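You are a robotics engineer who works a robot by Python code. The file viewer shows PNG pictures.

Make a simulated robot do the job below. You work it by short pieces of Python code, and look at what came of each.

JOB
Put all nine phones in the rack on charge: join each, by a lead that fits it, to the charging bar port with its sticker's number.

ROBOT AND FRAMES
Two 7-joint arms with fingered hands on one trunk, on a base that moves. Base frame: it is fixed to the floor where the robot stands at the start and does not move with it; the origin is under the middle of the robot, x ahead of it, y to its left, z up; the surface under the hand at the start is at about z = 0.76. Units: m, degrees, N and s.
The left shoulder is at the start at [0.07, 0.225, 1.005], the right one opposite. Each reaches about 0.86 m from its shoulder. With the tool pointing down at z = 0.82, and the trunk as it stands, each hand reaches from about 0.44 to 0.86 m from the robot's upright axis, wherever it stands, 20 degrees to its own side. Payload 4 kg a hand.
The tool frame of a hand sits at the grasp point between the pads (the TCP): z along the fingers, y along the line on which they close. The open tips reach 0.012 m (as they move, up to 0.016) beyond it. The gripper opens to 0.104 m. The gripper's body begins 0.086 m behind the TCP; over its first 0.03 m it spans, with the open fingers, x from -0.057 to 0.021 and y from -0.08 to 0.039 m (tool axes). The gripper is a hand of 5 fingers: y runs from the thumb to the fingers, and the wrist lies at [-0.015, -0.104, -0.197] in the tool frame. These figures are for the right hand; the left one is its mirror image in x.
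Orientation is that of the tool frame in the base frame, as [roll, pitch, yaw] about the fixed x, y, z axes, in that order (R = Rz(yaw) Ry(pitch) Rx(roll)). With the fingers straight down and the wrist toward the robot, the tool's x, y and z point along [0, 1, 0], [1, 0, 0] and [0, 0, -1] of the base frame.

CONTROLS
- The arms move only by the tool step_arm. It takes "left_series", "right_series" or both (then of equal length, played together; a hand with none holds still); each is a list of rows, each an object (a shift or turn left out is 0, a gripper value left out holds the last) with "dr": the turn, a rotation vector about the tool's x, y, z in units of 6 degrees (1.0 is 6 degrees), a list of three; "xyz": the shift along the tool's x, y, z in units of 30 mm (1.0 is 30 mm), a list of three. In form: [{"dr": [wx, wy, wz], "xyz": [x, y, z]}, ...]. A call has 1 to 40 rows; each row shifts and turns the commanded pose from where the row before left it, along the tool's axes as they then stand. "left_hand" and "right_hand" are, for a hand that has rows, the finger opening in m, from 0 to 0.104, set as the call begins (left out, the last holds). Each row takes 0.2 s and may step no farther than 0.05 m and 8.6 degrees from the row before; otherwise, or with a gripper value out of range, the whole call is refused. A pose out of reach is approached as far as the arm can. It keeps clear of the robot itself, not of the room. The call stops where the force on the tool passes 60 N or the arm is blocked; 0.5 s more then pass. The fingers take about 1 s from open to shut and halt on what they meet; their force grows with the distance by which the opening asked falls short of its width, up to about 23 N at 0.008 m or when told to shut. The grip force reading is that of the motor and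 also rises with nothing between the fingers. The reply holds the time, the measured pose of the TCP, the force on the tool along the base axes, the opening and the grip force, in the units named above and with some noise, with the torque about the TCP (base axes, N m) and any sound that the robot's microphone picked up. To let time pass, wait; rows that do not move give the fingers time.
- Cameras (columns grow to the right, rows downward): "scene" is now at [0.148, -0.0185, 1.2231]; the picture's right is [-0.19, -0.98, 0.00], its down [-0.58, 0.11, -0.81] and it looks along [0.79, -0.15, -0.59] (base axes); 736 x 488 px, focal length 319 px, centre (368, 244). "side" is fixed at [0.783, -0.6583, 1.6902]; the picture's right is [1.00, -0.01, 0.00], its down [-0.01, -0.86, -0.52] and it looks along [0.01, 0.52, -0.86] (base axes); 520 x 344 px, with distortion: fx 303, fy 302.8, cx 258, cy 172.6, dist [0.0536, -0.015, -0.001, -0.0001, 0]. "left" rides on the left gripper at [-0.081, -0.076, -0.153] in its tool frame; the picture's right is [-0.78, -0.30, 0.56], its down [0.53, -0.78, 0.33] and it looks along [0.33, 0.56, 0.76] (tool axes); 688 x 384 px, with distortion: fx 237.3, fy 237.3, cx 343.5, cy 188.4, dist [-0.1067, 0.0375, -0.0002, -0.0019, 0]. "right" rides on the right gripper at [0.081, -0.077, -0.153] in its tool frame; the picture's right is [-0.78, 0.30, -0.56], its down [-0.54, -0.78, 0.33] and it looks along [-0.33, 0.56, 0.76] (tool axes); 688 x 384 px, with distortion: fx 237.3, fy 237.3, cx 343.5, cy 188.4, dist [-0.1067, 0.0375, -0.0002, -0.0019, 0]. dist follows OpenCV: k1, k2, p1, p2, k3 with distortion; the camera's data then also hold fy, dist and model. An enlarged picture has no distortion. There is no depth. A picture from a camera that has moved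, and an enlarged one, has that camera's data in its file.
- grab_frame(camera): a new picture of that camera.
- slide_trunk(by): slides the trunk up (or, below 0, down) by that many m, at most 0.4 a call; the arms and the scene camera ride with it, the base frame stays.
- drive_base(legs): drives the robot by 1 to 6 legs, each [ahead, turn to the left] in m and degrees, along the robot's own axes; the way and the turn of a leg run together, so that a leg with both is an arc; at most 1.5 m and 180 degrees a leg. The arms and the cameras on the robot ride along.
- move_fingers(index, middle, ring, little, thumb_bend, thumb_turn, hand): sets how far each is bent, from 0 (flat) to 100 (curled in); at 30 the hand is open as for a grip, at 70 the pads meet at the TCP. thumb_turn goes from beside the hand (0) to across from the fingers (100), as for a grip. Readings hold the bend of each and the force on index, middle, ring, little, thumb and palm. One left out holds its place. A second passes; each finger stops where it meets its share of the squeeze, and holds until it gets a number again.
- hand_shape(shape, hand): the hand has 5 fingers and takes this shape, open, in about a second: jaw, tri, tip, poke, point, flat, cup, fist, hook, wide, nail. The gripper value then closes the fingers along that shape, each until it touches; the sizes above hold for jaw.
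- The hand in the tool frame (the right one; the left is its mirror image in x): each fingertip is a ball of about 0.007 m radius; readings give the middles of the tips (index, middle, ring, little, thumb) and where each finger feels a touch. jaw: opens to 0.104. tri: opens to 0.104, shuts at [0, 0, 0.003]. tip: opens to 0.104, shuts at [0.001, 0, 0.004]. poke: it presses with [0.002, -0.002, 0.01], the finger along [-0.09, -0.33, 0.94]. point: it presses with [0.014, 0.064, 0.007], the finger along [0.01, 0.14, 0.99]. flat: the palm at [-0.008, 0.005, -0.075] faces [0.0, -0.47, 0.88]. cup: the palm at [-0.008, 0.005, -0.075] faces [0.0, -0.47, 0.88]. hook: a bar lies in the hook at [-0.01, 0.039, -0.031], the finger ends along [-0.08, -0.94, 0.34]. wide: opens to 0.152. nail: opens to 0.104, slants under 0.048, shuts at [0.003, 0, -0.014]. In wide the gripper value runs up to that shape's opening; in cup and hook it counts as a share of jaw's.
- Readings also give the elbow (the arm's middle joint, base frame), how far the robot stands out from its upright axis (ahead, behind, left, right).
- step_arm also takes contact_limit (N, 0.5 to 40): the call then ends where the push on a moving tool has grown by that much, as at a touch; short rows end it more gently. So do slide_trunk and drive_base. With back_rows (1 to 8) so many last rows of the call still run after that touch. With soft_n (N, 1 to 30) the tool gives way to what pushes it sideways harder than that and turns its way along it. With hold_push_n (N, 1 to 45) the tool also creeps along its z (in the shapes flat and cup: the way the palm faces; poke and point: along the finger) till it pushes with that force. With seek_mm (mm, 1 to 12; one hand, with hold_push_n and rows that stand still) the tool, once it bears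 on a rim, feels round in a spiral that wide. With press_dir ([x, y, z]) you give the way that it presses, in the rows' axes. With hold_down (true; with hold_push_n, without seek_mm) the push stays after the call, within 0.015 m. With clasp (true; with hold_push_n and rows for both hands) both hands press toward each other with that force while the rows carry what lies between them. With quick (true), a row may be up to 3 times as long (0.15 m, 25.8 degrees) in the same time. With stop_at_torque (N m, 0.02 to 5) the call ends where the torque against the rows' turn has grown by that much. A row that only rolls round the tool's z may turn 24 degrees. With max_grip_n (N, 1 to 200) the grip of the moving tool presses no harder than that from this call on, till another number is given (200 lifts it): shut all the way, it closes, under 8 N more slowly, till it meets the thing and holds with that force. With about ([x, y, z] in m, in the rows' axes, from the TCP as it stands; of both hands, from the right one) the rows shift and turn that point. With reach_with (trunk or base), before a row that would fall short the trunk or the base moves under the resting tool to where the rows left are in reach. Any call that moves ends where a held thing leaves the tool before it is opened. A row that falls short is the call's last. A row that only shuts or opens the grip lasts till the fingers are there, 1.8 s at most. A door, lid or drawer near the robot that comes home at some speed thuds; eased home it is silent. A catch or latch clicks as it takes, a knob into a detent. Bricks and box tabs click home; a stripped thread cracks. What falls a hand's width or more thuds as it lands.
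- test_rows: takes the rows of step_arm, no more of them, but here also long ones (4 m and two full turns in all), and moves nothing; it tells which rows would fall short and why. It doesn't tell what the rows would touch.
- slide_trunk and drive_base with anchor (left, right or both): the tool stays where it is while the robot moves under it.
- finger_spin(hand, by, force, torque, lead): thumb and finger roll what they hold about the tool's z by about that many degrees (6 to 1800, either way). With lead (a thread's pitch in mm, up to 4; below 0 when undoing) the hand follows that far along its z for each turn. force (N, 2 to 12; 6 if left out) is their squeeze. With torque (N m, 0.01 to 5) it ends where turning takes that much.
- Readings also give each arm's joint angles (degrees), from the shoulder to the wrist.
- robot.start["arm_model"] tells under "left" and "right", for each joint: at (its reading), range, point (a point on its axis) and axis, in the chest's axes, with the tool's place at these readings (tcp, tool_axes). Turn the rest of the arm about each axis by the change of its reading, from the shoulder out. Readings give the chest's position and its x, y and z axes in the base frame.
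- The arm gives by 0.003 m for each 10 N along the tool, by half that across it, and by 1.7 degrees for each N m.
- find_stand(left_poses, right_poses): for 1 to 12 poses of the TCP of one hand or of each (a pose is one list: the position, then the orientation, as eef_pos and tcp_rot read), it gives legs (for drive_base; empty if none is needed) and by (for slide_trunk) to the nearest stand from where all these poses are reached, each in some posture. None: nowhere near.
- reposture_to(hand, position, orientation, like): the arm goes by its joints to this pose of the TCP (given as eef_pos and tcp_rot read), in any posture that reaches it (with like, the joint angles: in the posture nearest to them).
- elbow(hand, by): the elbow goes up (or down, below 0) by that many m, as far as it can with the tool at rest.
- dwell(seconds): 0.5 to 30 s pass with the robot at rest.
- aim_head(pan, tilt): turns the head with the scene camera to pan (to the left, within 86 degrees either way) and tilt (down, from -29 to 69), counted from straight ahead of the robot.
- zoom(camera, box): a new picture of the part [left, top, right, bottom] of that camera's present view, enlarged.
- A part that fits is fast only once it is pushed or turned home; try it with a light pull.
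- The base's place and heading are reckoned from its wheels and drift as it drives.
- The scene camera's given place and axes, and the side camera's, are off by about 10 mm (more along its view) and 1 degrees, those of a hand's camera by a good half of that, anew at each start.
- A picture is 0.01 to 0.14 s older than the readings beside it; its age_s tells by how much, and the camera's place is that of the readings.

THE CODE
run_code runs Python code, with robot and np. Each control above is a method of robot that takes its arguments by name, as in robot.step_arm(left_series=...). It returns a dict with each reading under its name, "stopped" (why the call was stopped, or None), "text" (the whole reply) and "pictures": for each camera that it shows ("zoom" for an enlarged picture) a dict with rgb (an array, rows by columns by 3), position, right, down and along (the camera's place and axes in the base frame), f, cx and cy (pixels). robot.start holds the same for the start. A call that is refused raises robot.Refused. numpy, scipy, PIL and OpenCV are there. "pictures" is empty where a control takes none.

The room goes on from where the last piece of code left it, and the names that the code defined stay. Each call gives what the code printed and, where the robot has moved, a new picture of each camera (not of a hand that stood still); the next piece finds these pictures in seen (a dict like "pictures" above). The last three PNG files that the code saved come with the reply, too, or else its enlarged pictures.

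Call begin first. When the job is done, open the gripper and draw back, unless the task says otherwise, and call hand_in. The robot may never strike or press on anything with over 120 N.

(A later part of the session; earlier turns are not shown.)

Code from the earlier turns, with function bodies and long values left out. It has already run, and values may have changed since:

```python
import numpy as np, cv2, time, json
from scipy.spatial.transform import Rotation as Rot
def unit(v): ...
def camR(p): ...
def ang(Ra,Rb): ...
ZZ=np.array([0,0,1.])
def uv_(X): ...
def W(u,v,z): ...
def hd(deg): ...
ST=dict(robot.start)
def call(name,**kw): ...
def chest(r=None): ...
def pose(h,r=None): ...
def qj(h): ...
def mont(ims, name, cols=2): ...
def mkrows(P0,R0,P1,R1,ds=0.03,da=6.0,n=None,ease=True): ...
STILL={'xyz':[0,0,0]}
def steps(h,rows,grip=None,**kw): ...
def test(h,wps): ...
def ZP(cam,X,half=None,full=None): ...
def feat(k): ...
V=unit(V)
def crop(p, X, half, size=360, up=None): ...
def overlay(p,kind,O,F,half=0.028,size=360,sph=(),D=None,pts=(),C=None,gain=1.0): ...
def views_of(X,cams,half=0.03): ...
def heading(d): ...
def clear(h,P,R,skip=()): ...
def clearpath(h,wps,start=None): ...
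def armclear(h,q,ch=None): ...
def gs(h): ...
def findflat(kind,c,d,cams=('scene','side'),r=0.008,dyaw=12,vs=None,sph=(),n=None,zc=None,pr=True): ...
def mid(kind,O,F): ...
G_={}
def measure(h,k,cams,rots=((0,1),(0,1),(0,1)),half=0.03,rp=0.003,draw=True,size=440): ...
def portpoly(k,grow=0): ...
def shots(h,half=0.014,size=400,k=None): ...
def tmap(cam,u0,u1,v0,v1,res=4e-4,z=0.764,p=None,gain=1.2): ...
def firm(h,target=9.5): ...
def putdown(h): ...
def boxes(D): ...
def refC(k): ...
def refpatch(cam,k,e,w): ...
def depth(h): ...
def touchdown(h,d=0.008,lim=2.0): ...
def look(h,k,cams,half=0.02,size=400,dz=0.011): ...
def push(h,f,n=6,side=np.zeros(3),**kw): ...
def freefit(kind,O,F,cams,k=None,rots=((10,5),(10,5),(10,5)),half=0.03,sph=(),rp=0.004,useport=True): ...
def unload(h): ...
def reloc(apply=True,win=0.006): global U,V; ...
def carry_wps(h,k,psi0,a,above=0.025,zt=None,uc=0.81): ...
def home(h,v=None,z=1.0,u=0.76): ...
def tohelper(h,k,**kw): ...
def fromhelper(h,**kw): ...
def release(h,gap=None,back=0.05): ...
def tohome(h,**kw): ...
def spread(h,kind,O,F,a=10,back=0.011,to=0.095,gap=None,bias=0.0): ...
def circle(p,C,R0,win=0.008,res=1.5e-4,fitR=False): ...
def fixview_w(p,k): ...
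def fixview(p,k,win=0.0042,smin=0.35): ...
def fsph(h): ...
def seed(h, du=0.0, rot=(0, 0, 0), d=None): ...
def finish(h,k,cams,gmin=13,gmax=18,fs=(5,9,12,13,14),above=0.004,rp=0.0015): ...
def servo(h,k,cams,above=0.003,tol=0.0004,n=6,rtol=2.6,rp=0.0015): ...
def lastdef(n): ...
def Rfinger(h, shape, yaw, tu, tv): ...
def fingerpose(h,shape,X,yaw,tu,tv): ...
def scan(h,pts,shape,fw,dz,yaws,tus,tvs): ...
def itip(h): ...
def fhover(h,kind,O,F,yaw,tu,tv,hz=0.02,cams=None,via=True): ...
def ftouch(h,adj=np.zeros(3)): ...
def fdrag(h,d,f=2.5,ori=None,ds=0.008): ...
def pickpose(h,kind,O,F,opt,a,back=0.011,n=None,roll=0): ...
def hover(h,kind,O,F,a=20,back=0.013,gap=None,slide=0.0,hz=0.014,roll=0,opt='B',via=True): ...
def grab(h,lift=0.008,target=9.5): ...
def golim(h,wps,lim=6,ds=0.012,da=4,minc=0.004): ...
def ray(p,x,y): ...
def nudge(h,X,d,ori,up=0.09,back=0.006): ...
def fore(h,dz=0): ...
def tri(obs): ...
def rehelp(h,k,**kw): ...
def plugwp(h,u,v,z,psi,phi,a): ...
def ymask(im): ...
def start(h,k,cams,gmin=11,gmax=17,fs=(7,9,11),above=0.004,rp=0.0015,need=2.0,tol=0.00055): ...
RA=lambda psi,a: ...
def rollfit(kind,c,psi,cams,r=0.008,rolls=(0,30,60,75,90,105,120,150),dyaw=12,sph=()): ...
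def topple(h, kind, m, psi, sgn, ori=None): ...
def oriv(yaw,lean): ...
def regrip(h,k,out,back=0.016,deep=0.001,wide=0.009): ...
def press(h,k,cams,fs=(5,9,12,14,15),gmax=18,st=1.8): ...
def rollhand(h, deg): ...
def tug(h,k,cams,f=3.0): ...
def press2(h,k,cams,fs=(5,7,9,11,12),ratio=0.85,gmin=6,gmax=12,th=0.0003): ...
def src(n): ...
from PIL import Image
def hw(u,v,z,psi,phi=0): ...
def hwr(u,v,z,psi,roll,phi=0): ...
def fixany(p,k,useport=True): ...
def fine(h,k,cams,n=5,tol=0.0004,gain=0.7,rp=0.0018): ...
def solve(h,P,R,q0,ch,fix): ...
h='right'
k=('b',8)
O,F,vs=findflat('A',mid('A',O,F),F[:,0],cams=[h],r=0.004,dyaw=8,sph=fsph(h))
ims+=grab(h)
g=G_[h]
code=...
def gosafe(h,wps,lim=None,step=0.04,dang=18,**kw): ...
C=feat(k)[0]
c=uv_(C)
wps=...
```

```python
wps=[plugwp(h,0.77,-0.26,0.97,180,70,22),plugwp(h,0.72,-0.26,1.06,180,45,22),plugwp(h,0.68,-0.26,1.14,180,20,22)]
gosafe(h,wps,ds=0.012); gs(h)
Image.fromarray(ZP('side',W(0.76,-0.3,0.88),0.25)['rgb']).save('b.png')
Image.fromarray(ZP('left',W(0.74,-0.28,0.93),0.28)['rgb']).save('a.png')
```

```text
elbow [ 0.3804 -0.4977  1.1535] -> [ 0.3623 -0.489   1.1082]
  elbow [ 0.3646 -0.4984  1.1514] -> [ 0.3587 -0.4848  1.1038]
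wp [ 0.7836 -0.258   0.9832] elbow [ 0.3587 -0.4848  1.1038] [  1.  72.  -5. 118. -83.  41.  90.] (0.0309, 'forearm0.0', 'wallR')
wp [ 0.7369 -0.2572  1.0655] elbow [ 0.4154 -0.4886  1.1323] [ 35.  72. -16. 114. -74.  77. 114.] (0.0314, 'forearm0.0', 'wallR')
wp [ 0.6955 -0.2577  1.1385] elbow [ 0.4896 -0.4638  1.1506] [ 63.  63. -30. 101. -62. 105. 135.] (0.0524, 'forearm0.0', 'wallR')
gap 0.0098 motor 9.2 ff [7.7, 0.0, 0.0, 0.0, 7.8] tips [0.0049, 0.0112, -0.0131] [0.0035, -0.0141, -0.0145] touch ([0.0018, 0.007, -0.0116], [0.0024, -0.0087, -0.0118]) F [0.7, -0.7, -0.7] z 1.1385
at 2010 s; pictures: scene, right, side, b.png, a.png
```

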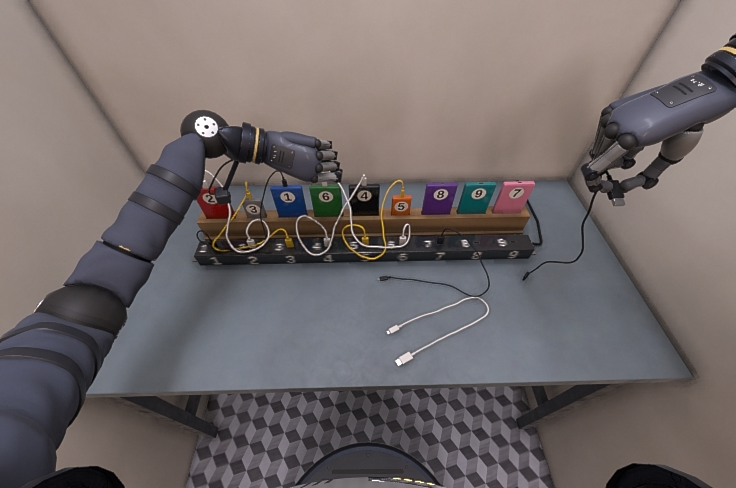

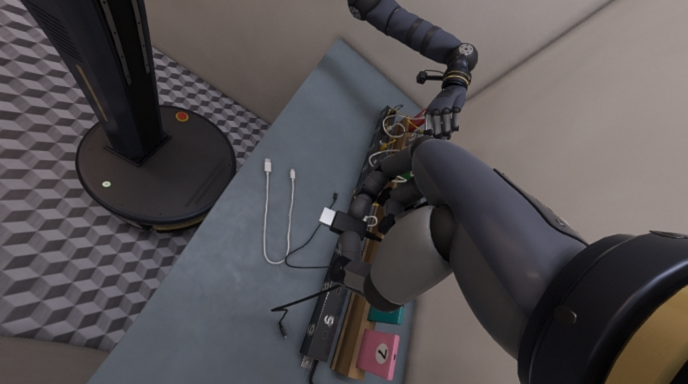

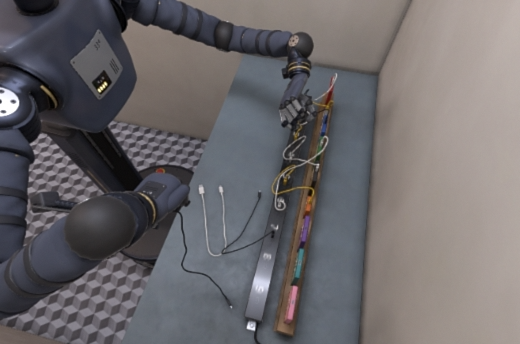

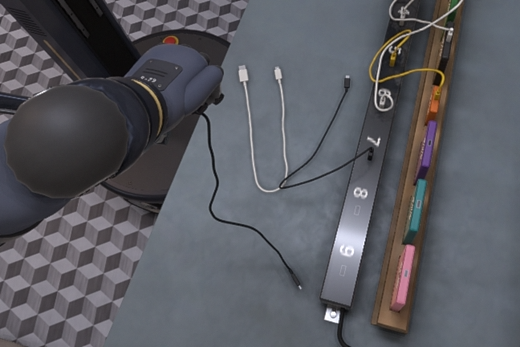

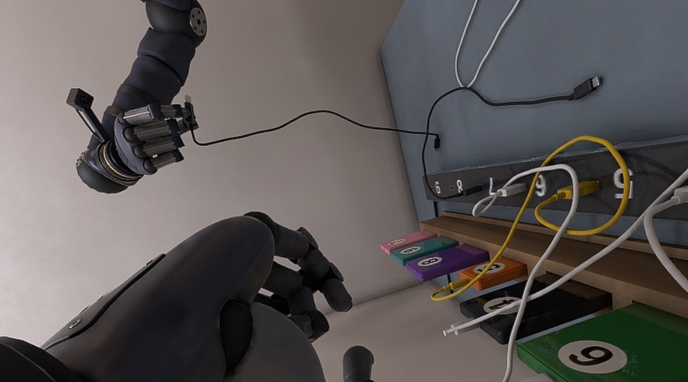

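```python
gosafe(h,[plugwp(h,0.64,-0.24,1.185,180,20,22)],ds=0.008); call('dwell',seconds=1.5)
p1=ZP('scene',W(0.73,-0.29,0.80),0.12); p2=ZP('side',W(0.73,-0.29,0.80),0.12); p3=ZP('left',W(0.73,-0.29,0.82),0.12)
mont([cv2.resize(p['rgb'],(600,400)) for p in (p1,p2,p3)],'a.png',3)
```

```text
wp [ 0.6571 -0.2378  1.1837] elbow [ 0.4782 -0.4732  1.1822] [ 71.  67. -34. 107. -55. 104. 142.] (0.0436, 'forearm0.0', 'wallR')
at 2016 s; pictures: scene, right, side, a.png
```

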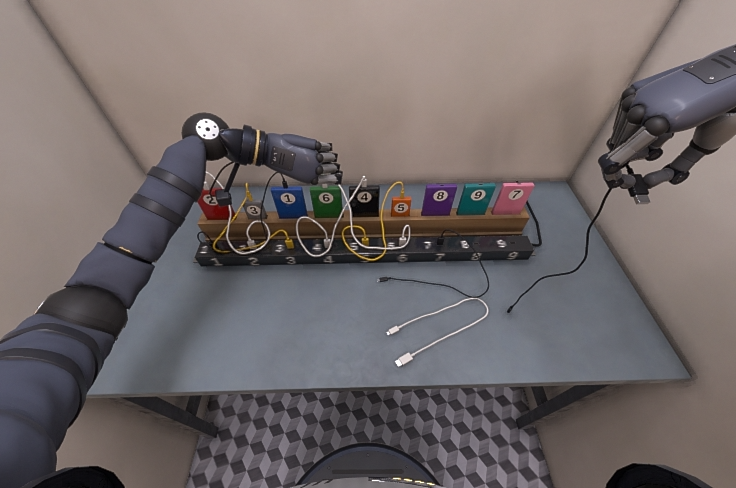

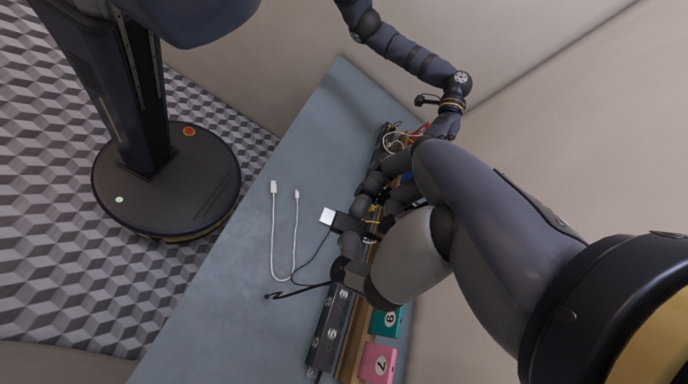

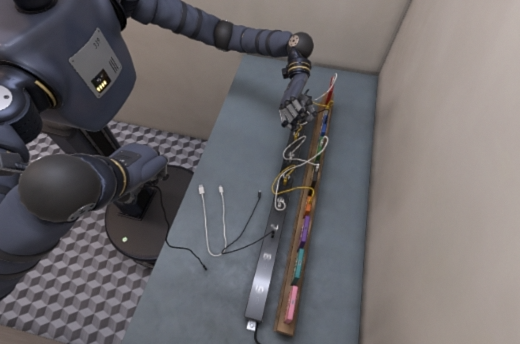

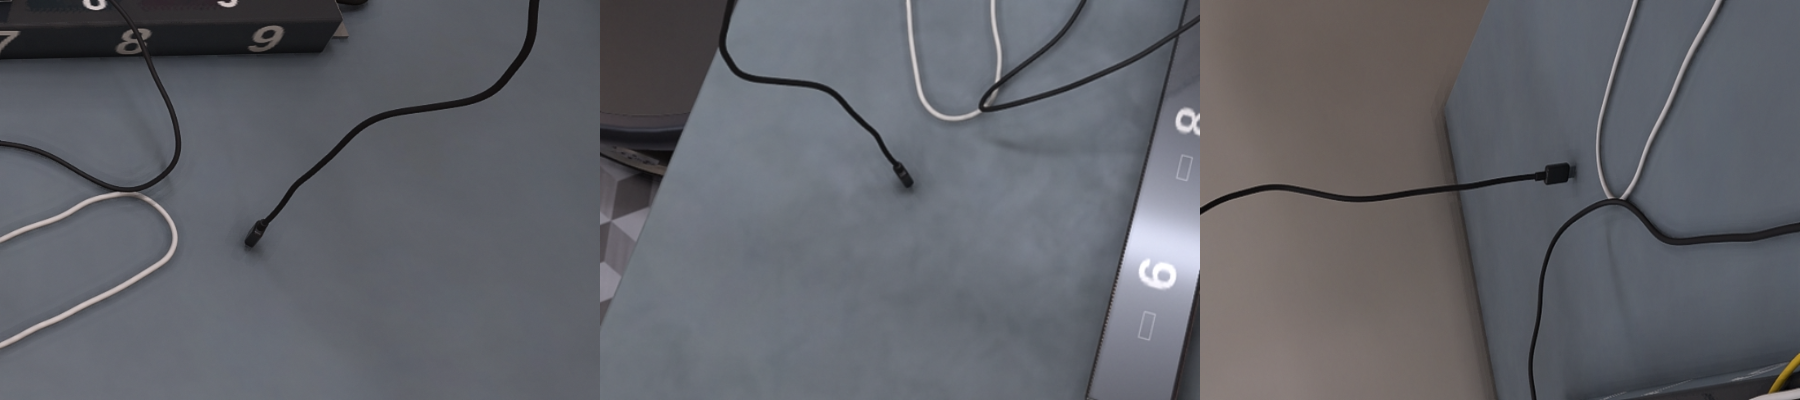

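```python
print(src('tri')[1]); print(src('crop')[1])
X=tri([(p1,(256*736/600,233*488/400)),(p2,(303*520/600,176*344/400)),(p3,(357*688/600,173*384/400))]) if False else None
def ray(p,uv):
    d=np.array([(uv[0]-p['cx'])/p['f'],(uv[1]-p['cy'])/p['f'],1.0]); return np.array(p['position']),unit(camR(p)@d)
def tri2(lst):
    A=np.zeros((3,3)); b=np.zeros(3)
    for p,uv in lst:
        o,d=ray(p,uv); M=np.eye(3)-np.outer(d,d); A+=M; b+=M@o
    return np.linalg.solve(A,b)
X=tri2([(p1,(256*736/600,233*488/400)),(p2,(303*520/600,176*344/400)),(p3,(357*688/600,173*384/400))]); print(uv_(X))
vs=views_of(X,['scene','side','left','right'],0.03)
print([np.round(heading(X-p['position'])) for p in vs])
mont([np.clip(crop(p,X,0.025,350)['rgb']*1.8,0,255).astype(np.uint8) for p in vs],'a.png',4)
```

```text
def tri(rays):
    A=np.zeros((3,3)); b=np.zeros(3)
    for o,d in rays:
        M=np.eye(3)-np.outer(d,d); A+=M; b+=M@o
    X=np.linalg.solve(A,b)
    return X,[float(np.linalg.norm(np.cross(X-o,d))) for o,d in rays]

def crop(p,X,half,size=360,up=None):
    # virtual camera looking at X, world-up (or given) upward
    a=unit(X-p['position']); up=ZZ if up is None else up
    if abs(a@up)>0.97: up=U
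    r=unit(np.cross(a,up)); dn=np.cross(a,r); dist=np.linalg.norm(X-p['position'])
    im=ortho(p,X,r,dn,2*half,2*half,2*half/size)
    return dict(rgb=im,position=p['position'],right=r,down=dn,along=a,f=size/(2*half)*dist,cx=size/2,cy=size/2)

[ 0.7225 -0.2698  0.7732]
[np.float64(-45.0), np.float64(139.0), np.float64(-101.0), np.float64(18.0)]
at 2016 s; pictures: a.png
```

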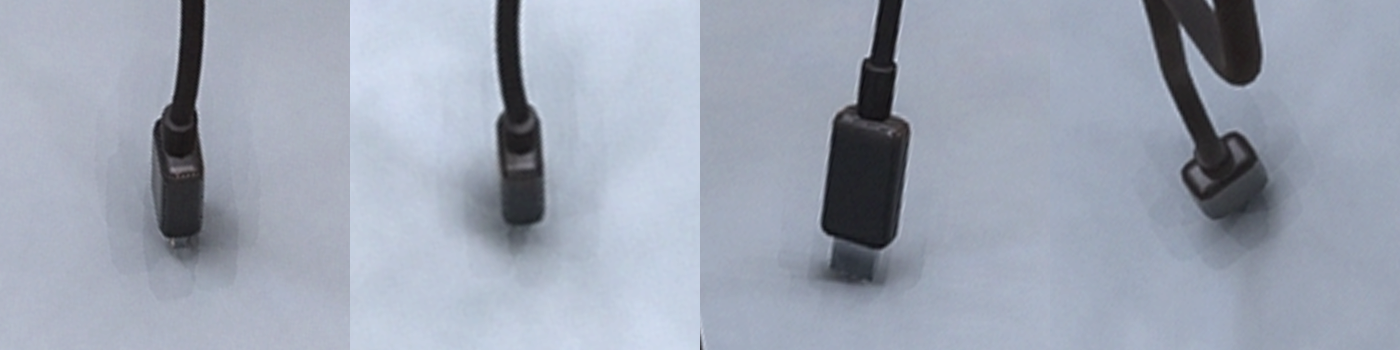

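```python
gosafe(h,[plugwp(h,0.635,-0.24,1.205,180,20,22),plugwp(h,0.59,-0.22,1.205,135,20,22)],ds=0.008); call('dwell',seconds=2.0); gs(h)
Xg=W(0.65,-0.29,0.795)
p1=ZP('scene',Xg,0.06); p2=ZP('side',Xg,0.06); p3=ZP('left',Xg,0.06)
mont([cv2.resize(p['rgb'],(600,400)) for p in (p1,p2,p3)],'a.png',3)
```

```text
NOT MOVED (0.1949, 'wrist', 'wallR') right hand would fall short: row 5 (row 5: joint 7 at its end (1 is at the shoulder); short by 0.012 m and 11.0 degrees; another posture of the arm reaches the last pose; with reach_with the robot looks for a place from which the rows are in reach)
right fingertips at the last pose, as now bent (base frame): [[0.536, -0.363, 1.216], [0.531, -0.382, 1.261], [0.539, -0.397, 1.267], [0.544, -0.408, 1.271], [0.514, -0.376, 1.218]]
Traceback (most recent call last):
  File "code264", line 1, in <module>
    gosafe(h,[plugwp(h,0.635,-0.24,1.205,180,20,22),plugwp(h,0.59,-0.22,1.205,135,20,22)],ds=0.008); call('dwell',seconds=2.0); gs(h)
    ~~~~~~^^^^^^^^^^^^^^^^^^^^^^^^^^^^^^^^^^^^^^^^^^^^^^^^^^^^^^^^^^^^^^^^^^^^^^^^^^^^^^^^^^^^^^^^^
RuntimeError: path
at 2016 s; pictures: scene, side
```

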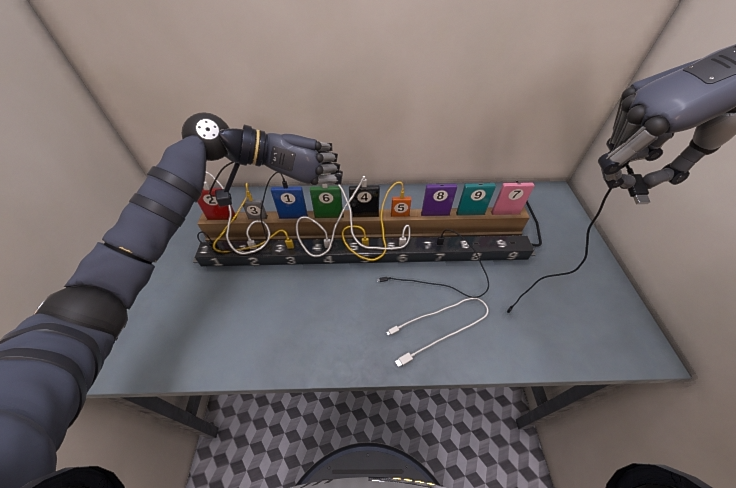

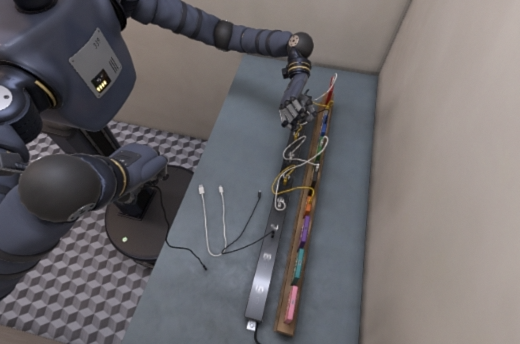

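```python
gosafe(h,[plugwp(h,0.635,-0.24,1.205,180,20,22),plugwp(h,0.585,-0.215,1.205,153,20,22)],ds=0.008); call('dwell',seconds=2.0); gs(h)
Xg=W(0.65,-0.28,0.795)
p1=ZP('scene',Xg,0.06); p2=ZP('side',Xg,0.06); p3=ZP('left',Xg,0.06)
mont([cv2.resize(p['rgb'],(600,400)) for p in (p1,p2,p3)],'a.png',3)
```

```text
wp [ 0.6524 -0.2405  1.2034] elbow [ 0.4796 -0.4725  1.1945] [ 77.  67. -36. 106. -52. 105. 144.] (0.0432, 'forearm0.0', 'wallR')
  elbow [ 0.3909 -0.5009  1.216 ] -> [ 0.4086 -0.4968  1.196 ]
wp [ 0.6009 -0.2218  1.203 ] elbow [ 0.4086 -0.4968  1.196 ] [ 69.  80. -24. 124. -55.  92. 172.] (0.0205, 'forearm0.0', 'wallR')
gap 0.0092 motor 8.9 ff [8.8, 0.0, 0.1, 0.0, 8.8] tips [0.0049, 0.0112, -0.0131] [0.0031, -0.0149, -0.0143] touch ([0.0015, 0.0076, -0.011], [0.0012, -0.0091, -0.0109]) F [-0.5, 0.1, -0.8] z 1.2052
at 2023 s; pictures: scene, right, side, a.png
```

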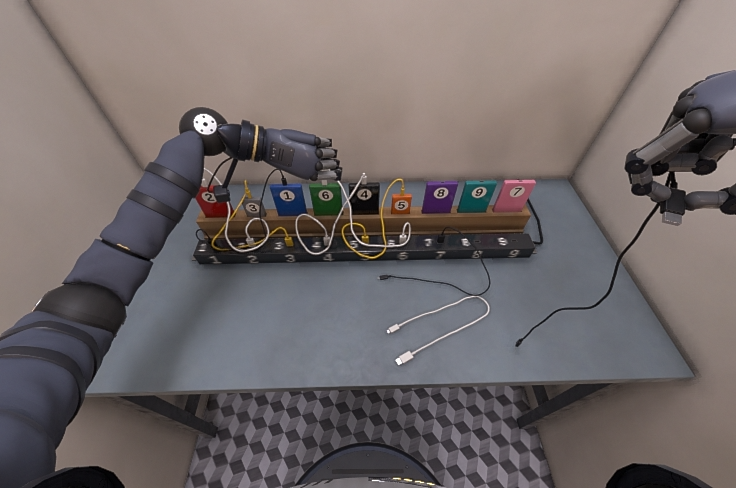

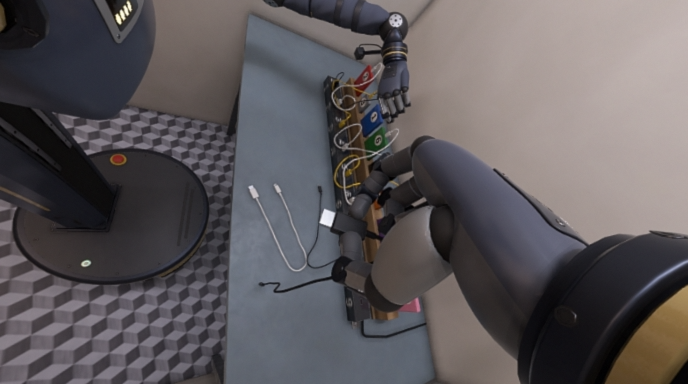

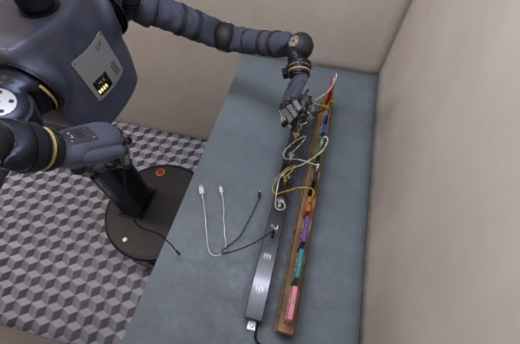

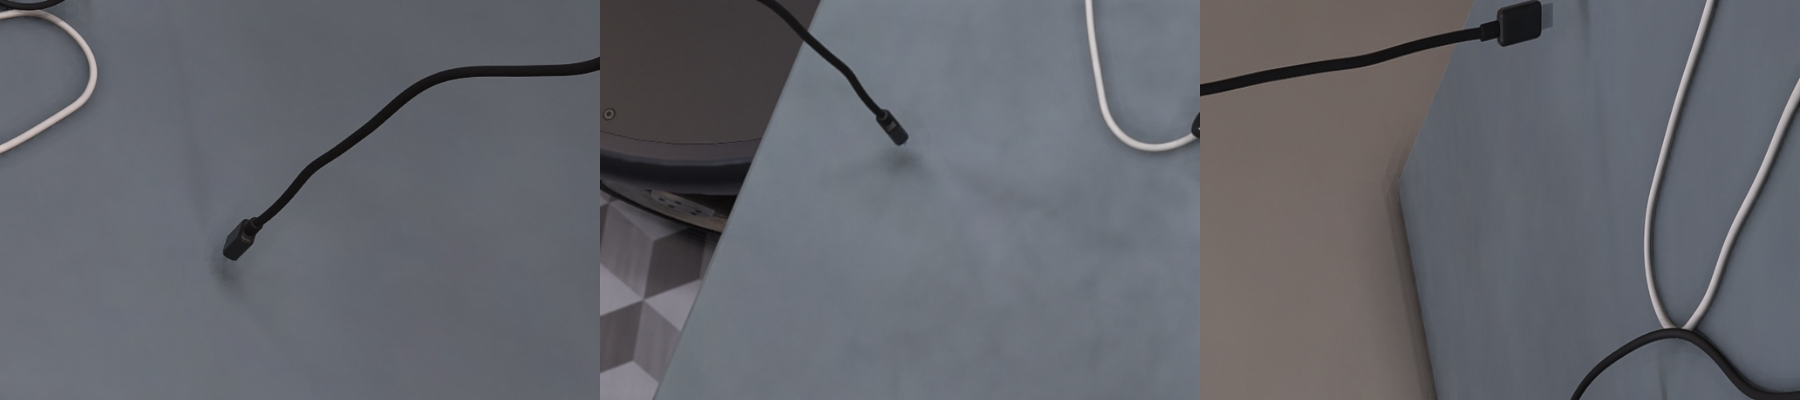

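```python
gosafe(h,[plugwp(h,0.575,-0.19,1.205,180,20,22)],ds=0.008); call('dwell',seconds=1.0)
gosafe(h,[plugwp(h,0.575,-0.195,1.183,180,20,22),plugwp(h,0.58,-0.26,1.15,180,25,22),plugwp(h,0.61,-0.29,1.10,180,35,22)],ds=0.01); gs(h)
ims=[tmap('scene',0.56,0.92,-0.45,-0.05,res=0.0008)]
gosafe(h,[plugwp(h,0.70,-0.285,1.02,180,60,22)],ds=0.01)
ims.append(tmap('scene',0.56,0.92,-0.45,-0.05,res=0.0008))
Image.fromarray(np.hstack(ims)).save('a.png')
```

```text
wp [ 0.5932 -0.1883  1.2019] elbow [ 0.4806 -0.475   1.1879] [ 77.  67. -32. 120. -47.  99. 158.] (0.042, 'forearm0.0', 'wallR')
wp [ 0.592  -0.1938  1.1806] elbow [ 0.4611 -0.4827  1.1808] [ 72.  71. -32. 122. -48.  97. 153.] (0.0341, 'forearm0.0', 'wallR')
  elbow [ 0.3585 -0.5038  1.2101] -> [ 0.3894 -0.4968  1.1685]
wp [ 0.5973 -0.259   1.1492] elbow [ 0.3894 -0.4968  1.1685] [ 35.  80.   1. 121. -50.  97. 136.] (0.0187, 'forearm0.0', 'wallR')
wp [ 0.6266 -0.2876  1.1013] elbow [ 0.3773 -0.4847  1.0973] [ 12.  69.  23. 121. -64. 100. 126.] (0.0327, 'forearm0.0', 'wallR')
gap 0.0092 motor 9.5 ff [8.5, 0.0, 0.0, 0.1, 8.5] tips [0.0049, 0.0112, -0.0131] [0.0044, -0.0149, -0.0148] touch ([0.0021, 0.0075, -0.0097], [0.0023, -0.009, -0.0117]) F [1.3, 0.2, 0.0] z 1.1013
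wp [ 0.7141 -0.2819  1.0291] elbow [ 0.366  -0.4325  0.9992] [  2.  51.  24. 124. -88.  86. 101.] (0.0823, 'forearm0.0', 'wallR')
at 2040 s; pictures: scene, right, side, a.png
```

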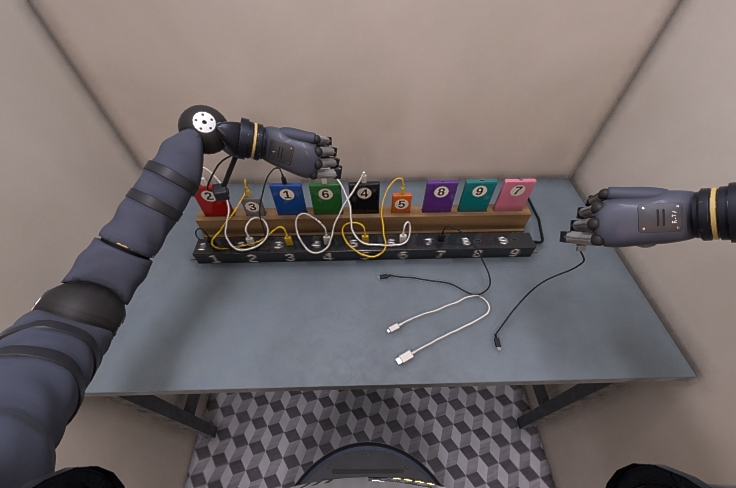

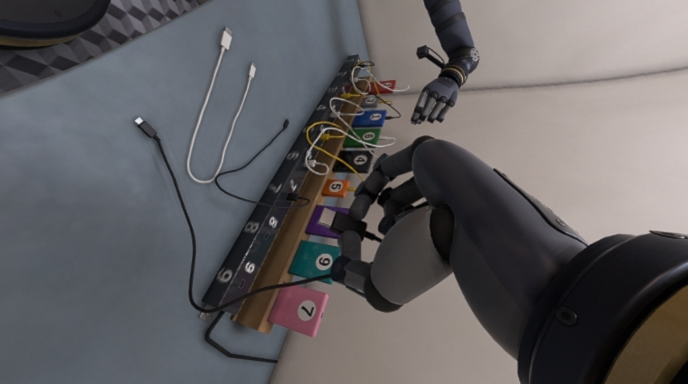

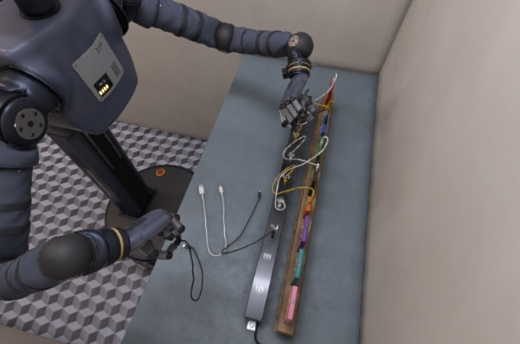

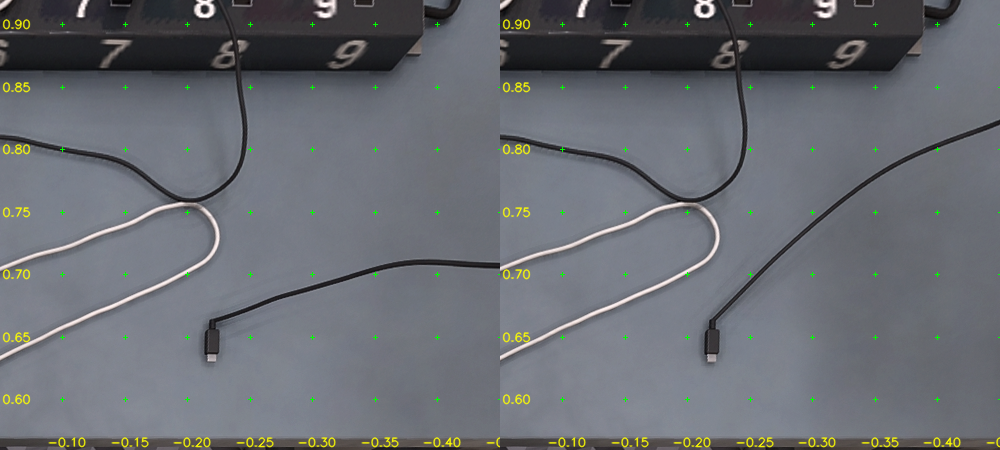

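```python
gosafe(h,[plugwp(h,0.78,-0.275,0.95,180,80,22),plugwp(h,0.84,-0.27,0.885,180,90,22),plugwp(h,0.885,-0.265,0.845,180,90,22),plugwp(h,c[0],c[1],c[2]+0.03,180,90,22)],ds=0.01); gs(h)
rehelp('left',k,du=-0.05,dz=0.225,dist=0.42,yaw=38); print(uv_(ST['left_elbow']),np.round(qj('left')))
cams=['right','left']
measure(h,k,cams,rots=((4,4),(4,4),(4,4)),rp=0.004)
mont(G_[h]['ims'],'a.png',3)
```

```text
wp [ 0.7894 -0.2741  0.9646] elbow [ 0.3555 -0.3712  0.9374] [  -1.   36.   18.  116. -100.   68.   73.] (0.1455, 'forearm0.0', 'wallR')
wp [ 0.8472 -0.2693  0.9014] elbow [ 0.3731 -0.3293  0.9099] [  2.  28.  13. 101. -98.  58.  50.] (0.1006, 'cam', 'table')
wp [ 0.8909 -0.2625  0.8608] elbow [ 0.411  -0.308   0.9065] [ 10.  24.   8.  88. -98.  56.  41.] (0.0599, 'cam', 'table')
wp [ 0.8977 -0.2244  0.8444] elbow [ 0.4138 -0.2876  0.8988] [  10.   20.    5.   88. -101.   52.   40.] (0.0409, 'cam', 'table')
gap 0.0091 motor 9.1 ff [8.8, 0.0, 0.0, 0.0, 8.8] tips [0.0049, 0.0112, -0.0131] [0.0031, -0.014, -0.0149] touch ([0.0019, 0.0074, -0.0094], [0.002, -0.0091, -0.01]) F [-0.2, 0.4, 0.4] z 0.8444
helper [0.93   0.0247 1.0168]
[0.6154 0.3641 1.026 ] [  53.   18.  -39.   77.   90.  -62. -118.]
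tip-port mm [-4.55  0.76 21.09] rot uvz [-2.4  2.5 -1.9] [(171, 0.82), (102, 0.87)] [(0.76, [-0.3, 0.4, -0.6]), (0.71, [-2.0, 0.1, -0.5])] S [[0.0, 0.0], [0.0, 0.0]] pinch [-18.3  -1.8   5. ]
at 2055 s; pictures: scene, right, left, side, a.png
```

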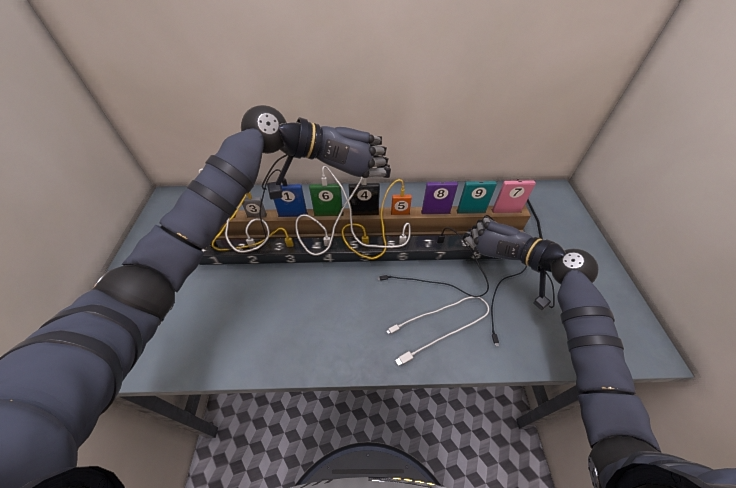

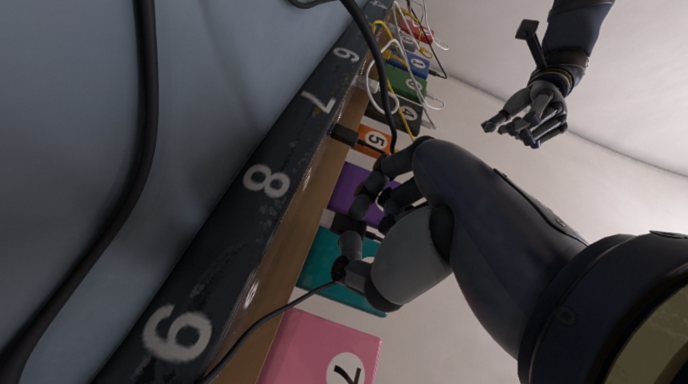

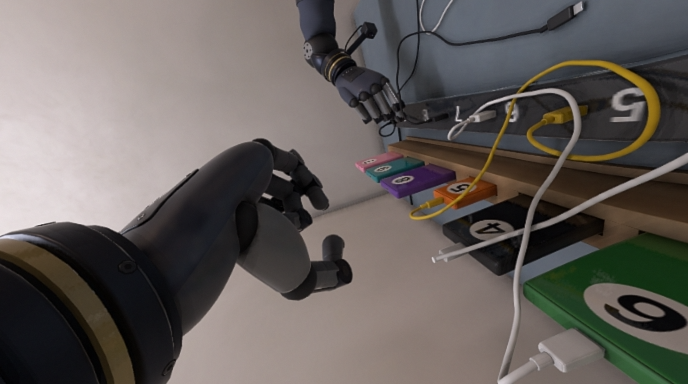

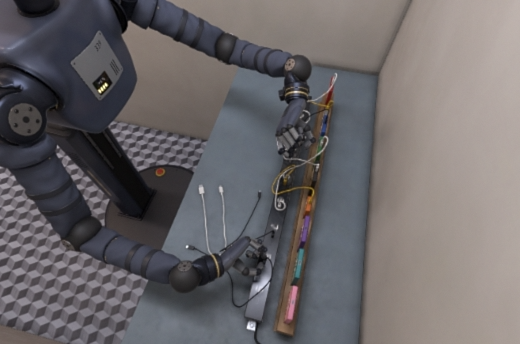

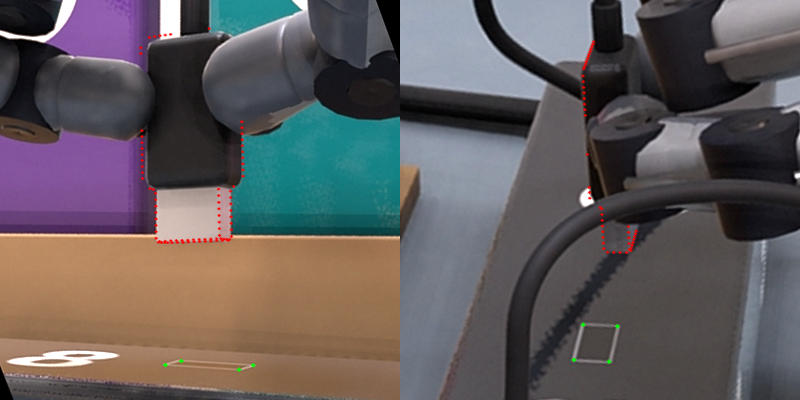

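```python
e,w=servo(h,k,cams,0.004,rp=0.0012,tol=0.0005,rtol=3.0)
mont(shots(h,k=k,size=350,half=0.018),'a.png',4); print(np.round(qj(h)),armclear(h,qj(h)),uv_(ST['right_elbow']))
```

```text
tip-port mm [-0.21  0.56  4.34] rot uvz [2.7 0.3 3.4] [(173, 0.75), (153, 0.8)] [('ref', 0.94, [-0.2, 0.5, -0.5]), (0.56, [-2.0, 0.0, -0.4])] S [[-0.0, -0.0], [-0.0, 0.0]] pinch [-17.9  -2.5   6.1]
tip-port mm [-0.85 -0.7   3.51] rot uvz [-3.   0.  -2.4] [(170, 0.78), (111, 0.74)] [('ref', 0.92, [-0.9, 2.0, -0.7]), (0.61, [-2.0, 0.1, -0.5])] S [[-0.0, -0.0], [-0.0, 0.0]] pinch [-18.2  -2.6   6.6]
tip-port mm [0.77 0.12 4.69] rot uvz [ 0.1 -0.4  1.4] [(174, 0.73), (146, 0.77)] [('ref', 0.93, [-0.7, 1.3, 0.2]), (0.61, [-1.9, 0.1, -0.5])] S [[0.0, 0.0], [0.0, 0.0]] pinch [-18.9  -2.    6. ]
tip-port mm [1.05 0.61 4.82] rot uvz [ 0.9 -0.5  3.8] [(174, 0.74), (152, 0.8)] [('ref', 0.93, [-0.7, 1.3, 0.2]), (0.58, [-2.0, 0.1, -0.5])] S [[0.0, 0.0], [0.0, 0.0]] pinch [-18.8  -2.4   6. ]
tip-port mm [-1.12 -0.43  4.19] rot uvz [ 1.2  0.6 -5.5] [(181, 0.74), (73, 0.85)] [('ref', 0.92, [-0.1, 0.3, -0.7]), (0.62, [-2.1, 0.0, -0.5])] S [[-0.0, -0.0], [-0.0, 0.0]] pinch [-17.3  -2.2   4.4]
tip-port mm [ 0.15 -0.84  4.14] rot uvz [ 0.  -0.4 -0.6] [(178, 0.75), (99, 0.85)] [('ref', 0.92, [-0.6, 1.1, -0.7]), (0.62, [-1.9, 0.0, -0.4])] S [[-0.0, -0.0], [-0.0, 0.0]] pinch [-17.5  -2.5   4.3]
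NOT CONVERGED
[ 11.  20.   6.  80. -93.  53.  27.] ((0.0139, 'cam', 'table'), array([ 0.9013, -0.2265,  0.8277])) [ 0.4201 -0.2848  0.9048]
at 2061 s; pictures: scene, right, side, a.png
```

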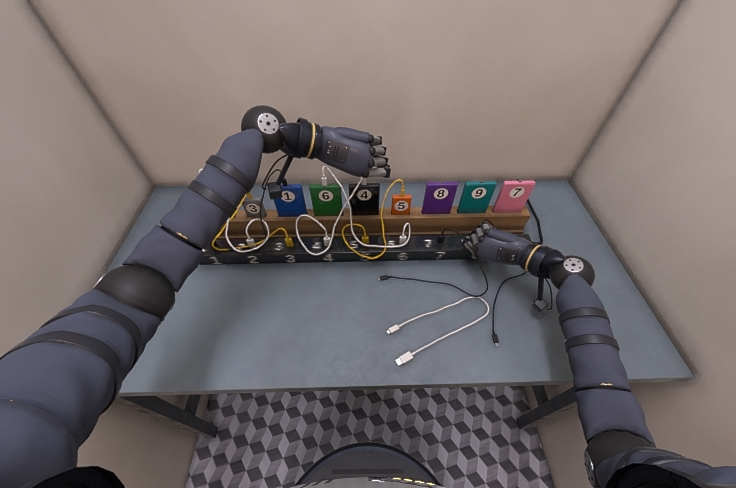

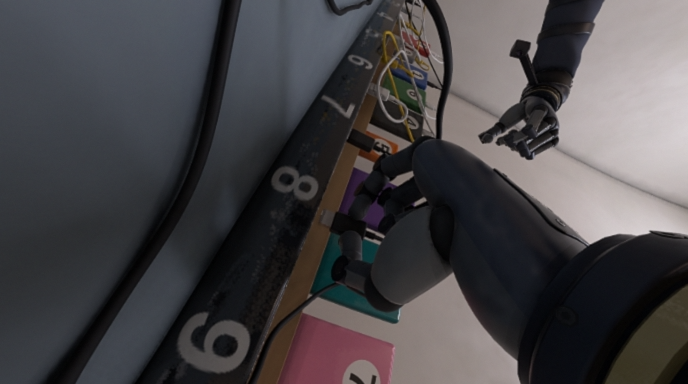

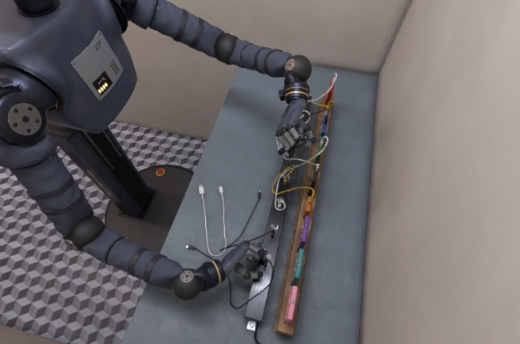

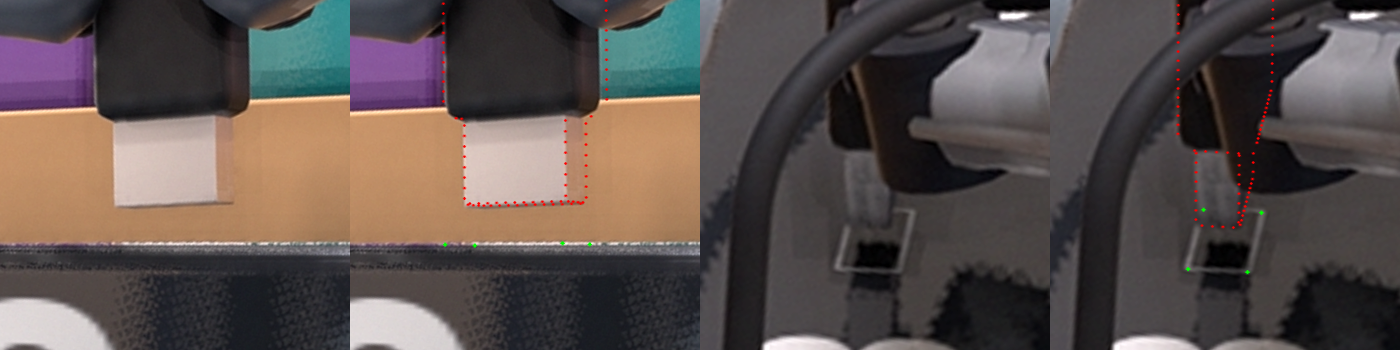

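```python
P,R=pose(h); Pn,Rn=plugwp(h,c[0],c[1],c[2]+0.013,180,90,22)
print('hand vs nominal uvz',np.round(np.degrees(uv_(Rot.from_matrix(R@Rn.T).as_rotvec())),1))
for i in range(3): measure(h,k,cams,rots=((2,2),(2,2),(4,2)),rp=0.001,draw=False)
mont(G_[h]['vs'] and [overlay(p,'A',g['O'],g['F'],0.03,600,C=g['O']+ZZ*0.008,gain=1.6,pts=portpoly(k)) for p in g['vs']],'a.png',2)
```

```text
hand vs nominal uvz [ 0.7 -3.3  3. ]
tip-port mm [-0.06 -1.52  4.11] rot uvz [-0.9 -0.8 -5.1] [(177, 0.65), (99, 0.82)] [('ref', 0.92, [-0.6, 1.1, -0.7]), (0.61, [-1.9, 0.0, -0.4])] S [[-0.0, -0.0], [-0.0, 0.0]] pinch [-17.6  -2.4   4.1]
tip-port mm [ 0.02 -1.49  4.14] rot uvz [-1.  -0.9 -5.2] [(175, 0.65), (101, 0.79)] [('ref', 0.92, [-0.6, 1.1, -0.7]), (0.61, [-1.8, 0.1, -0.5])] S [[-0.0, -0.0], [-0.0, 0.0]] pinch [-17.5  -2.3   4.2]
tip-port mm [ 0.07 -1.47  4.17] rot uvz [-1.  -0.9 -5. ] [(175, 0.65), (101, 0.73)] [('ref', 0.92, [-0.6, 1.1, -0.7]), (0.61, [-1.9, 0.0, -0.4])] S [[-0.0, -0.0], [-0.0, 0.0]] pinch [-17.5  -2.3   4.2]
at 2061 s; pictures: a.png
```

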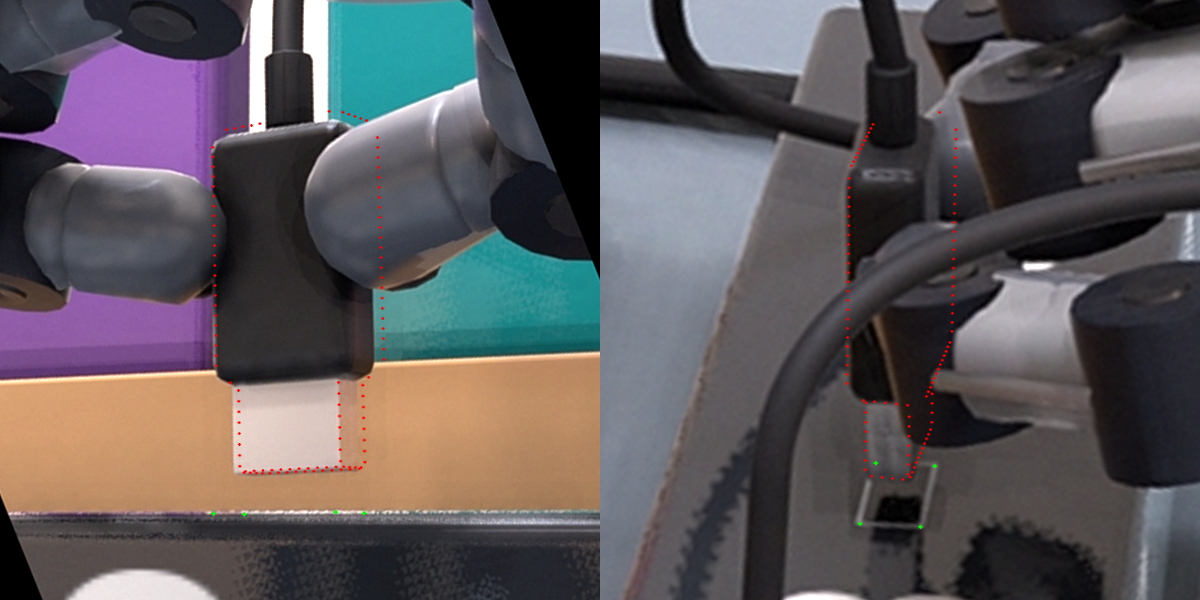

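```python
code='''
def turn(h,rot,X,d=np.zeros(3)):
    P,R=pose(h); Q=Rot.from_rotvec(np.radians(W(*rot))).as_matrix(); r=steps(h,mkrows(P,R,X+Q@(P-X)+d,Q@R,0.004,1.5)+[STILL]*2)
    if r['stopped']: raise RuntimeError('stopped')
'''
open('lib46.py','w').write(code); exec(code,globals())
seed(h,rot=(0,0,5),d=V*0.0006)
turn(h,(0,2.2,0),C+ZZ*0.004,V*0.0007)
measure(h,k,cams,rots=((0,2),(0,2),(0,2)),rp=0.0008,draw=False); print(clear(h,*pose(h)))
mont([overlay(p,'A',g['O'],g['F'],0.02,600,C=g['O']-ZZ*0.002,gain=1.6,pts=portpoly(k)) for p in g['vs']],'a.png',2)
```

```text
tip-port mm [-0.03  0.02  3.02] rot uvz [ 0.   1.6 -0.7] [(181, 0.75), (95, 0.92)] [('ref', 0.93, [-0.4, 0.7, -1.4]), (0.57, [-1.9, 0.1, -0.5])] S [[-0.0, -0.0], [-0.0, 0.0]] pinch [-17.1  -1.6   3.7]
(0.0191, 'cam', 'table')
at 2062 s; pictures: scene, side, a.png
```

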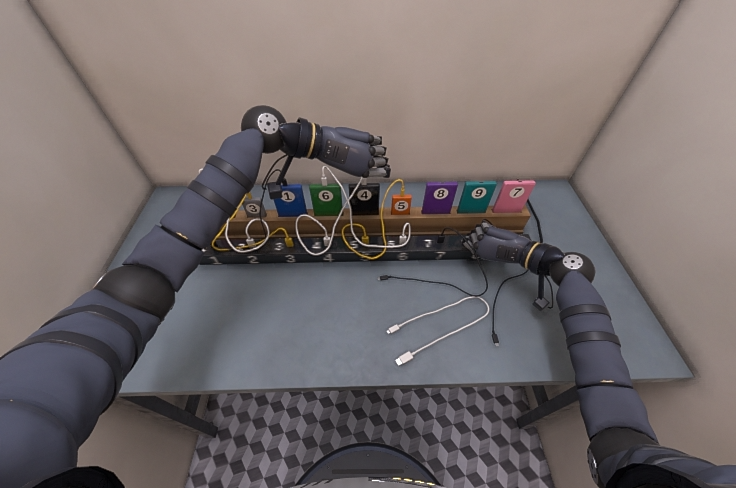

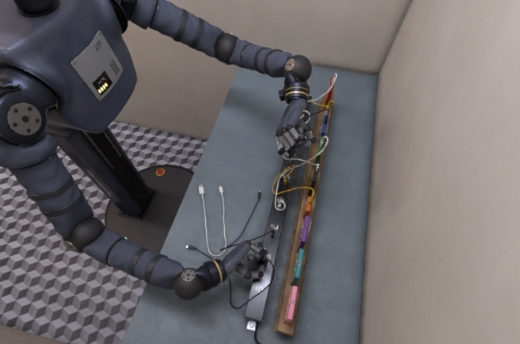

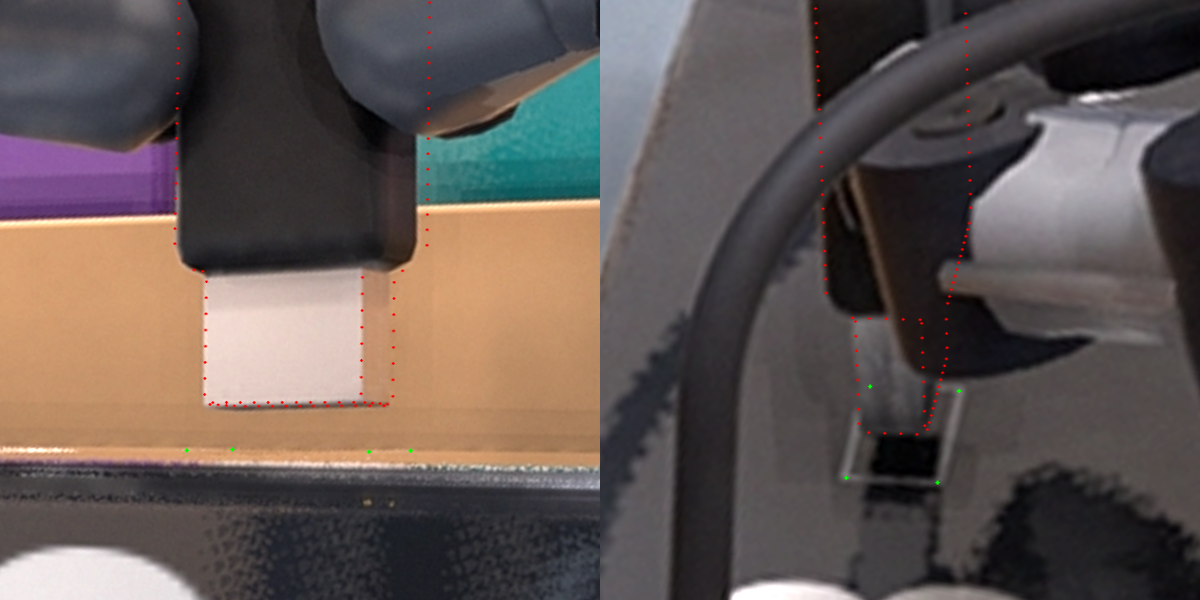

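```python
g=G_[h]; g['snap']=False; g['gmin']=13; g['z0']=pose(h)[0][2]-0.003
touchdown(h,0.008,2.5); push(h,4,n=7,grip=0.0,max_grip_n=16.0); ims=look(h,k,cams,size=300)
if depth(h)>2.0: ims+=press(h,k,cams,fs=(7,9),gmax=18)
gs(h); print(clear(h,*pose(h))); ims+=look(h,k,['left'],size=300)
mont(ims,'a.png',3)
```

```text
touchdown True hand depth 2.2 heard None
push 4 hand depth 4.7 F [-0.2  0.3  2.4] gap 0.0075 grip 7.6 heard None
push 7 hand depth 7.1 F [-0.  -0.   4.6] gap 0.0076 grip 13.4 heard None
push 9 hand depth 11.1 F [-0.6  1.2  7.2] gap 0.0069 grip 17.8 heard None
SLIPPING
gap 0.0069 motor 17.8 ff [17.1, 0.0, 0.0, 0.0, 15.7] tips [0.0051, 0.011, -0.0121] [0.0003, -0.0144, -0.015] touch ([0.0009, 0.0069, -0.0073], [-0.0009, -0.0091, -0.0068]) F [-0.3, 0.3, 8.6] z 0.8119
(0.0046, 'cam', 'table')
at 2070 s; pictures: scene, right, side, a.png
```

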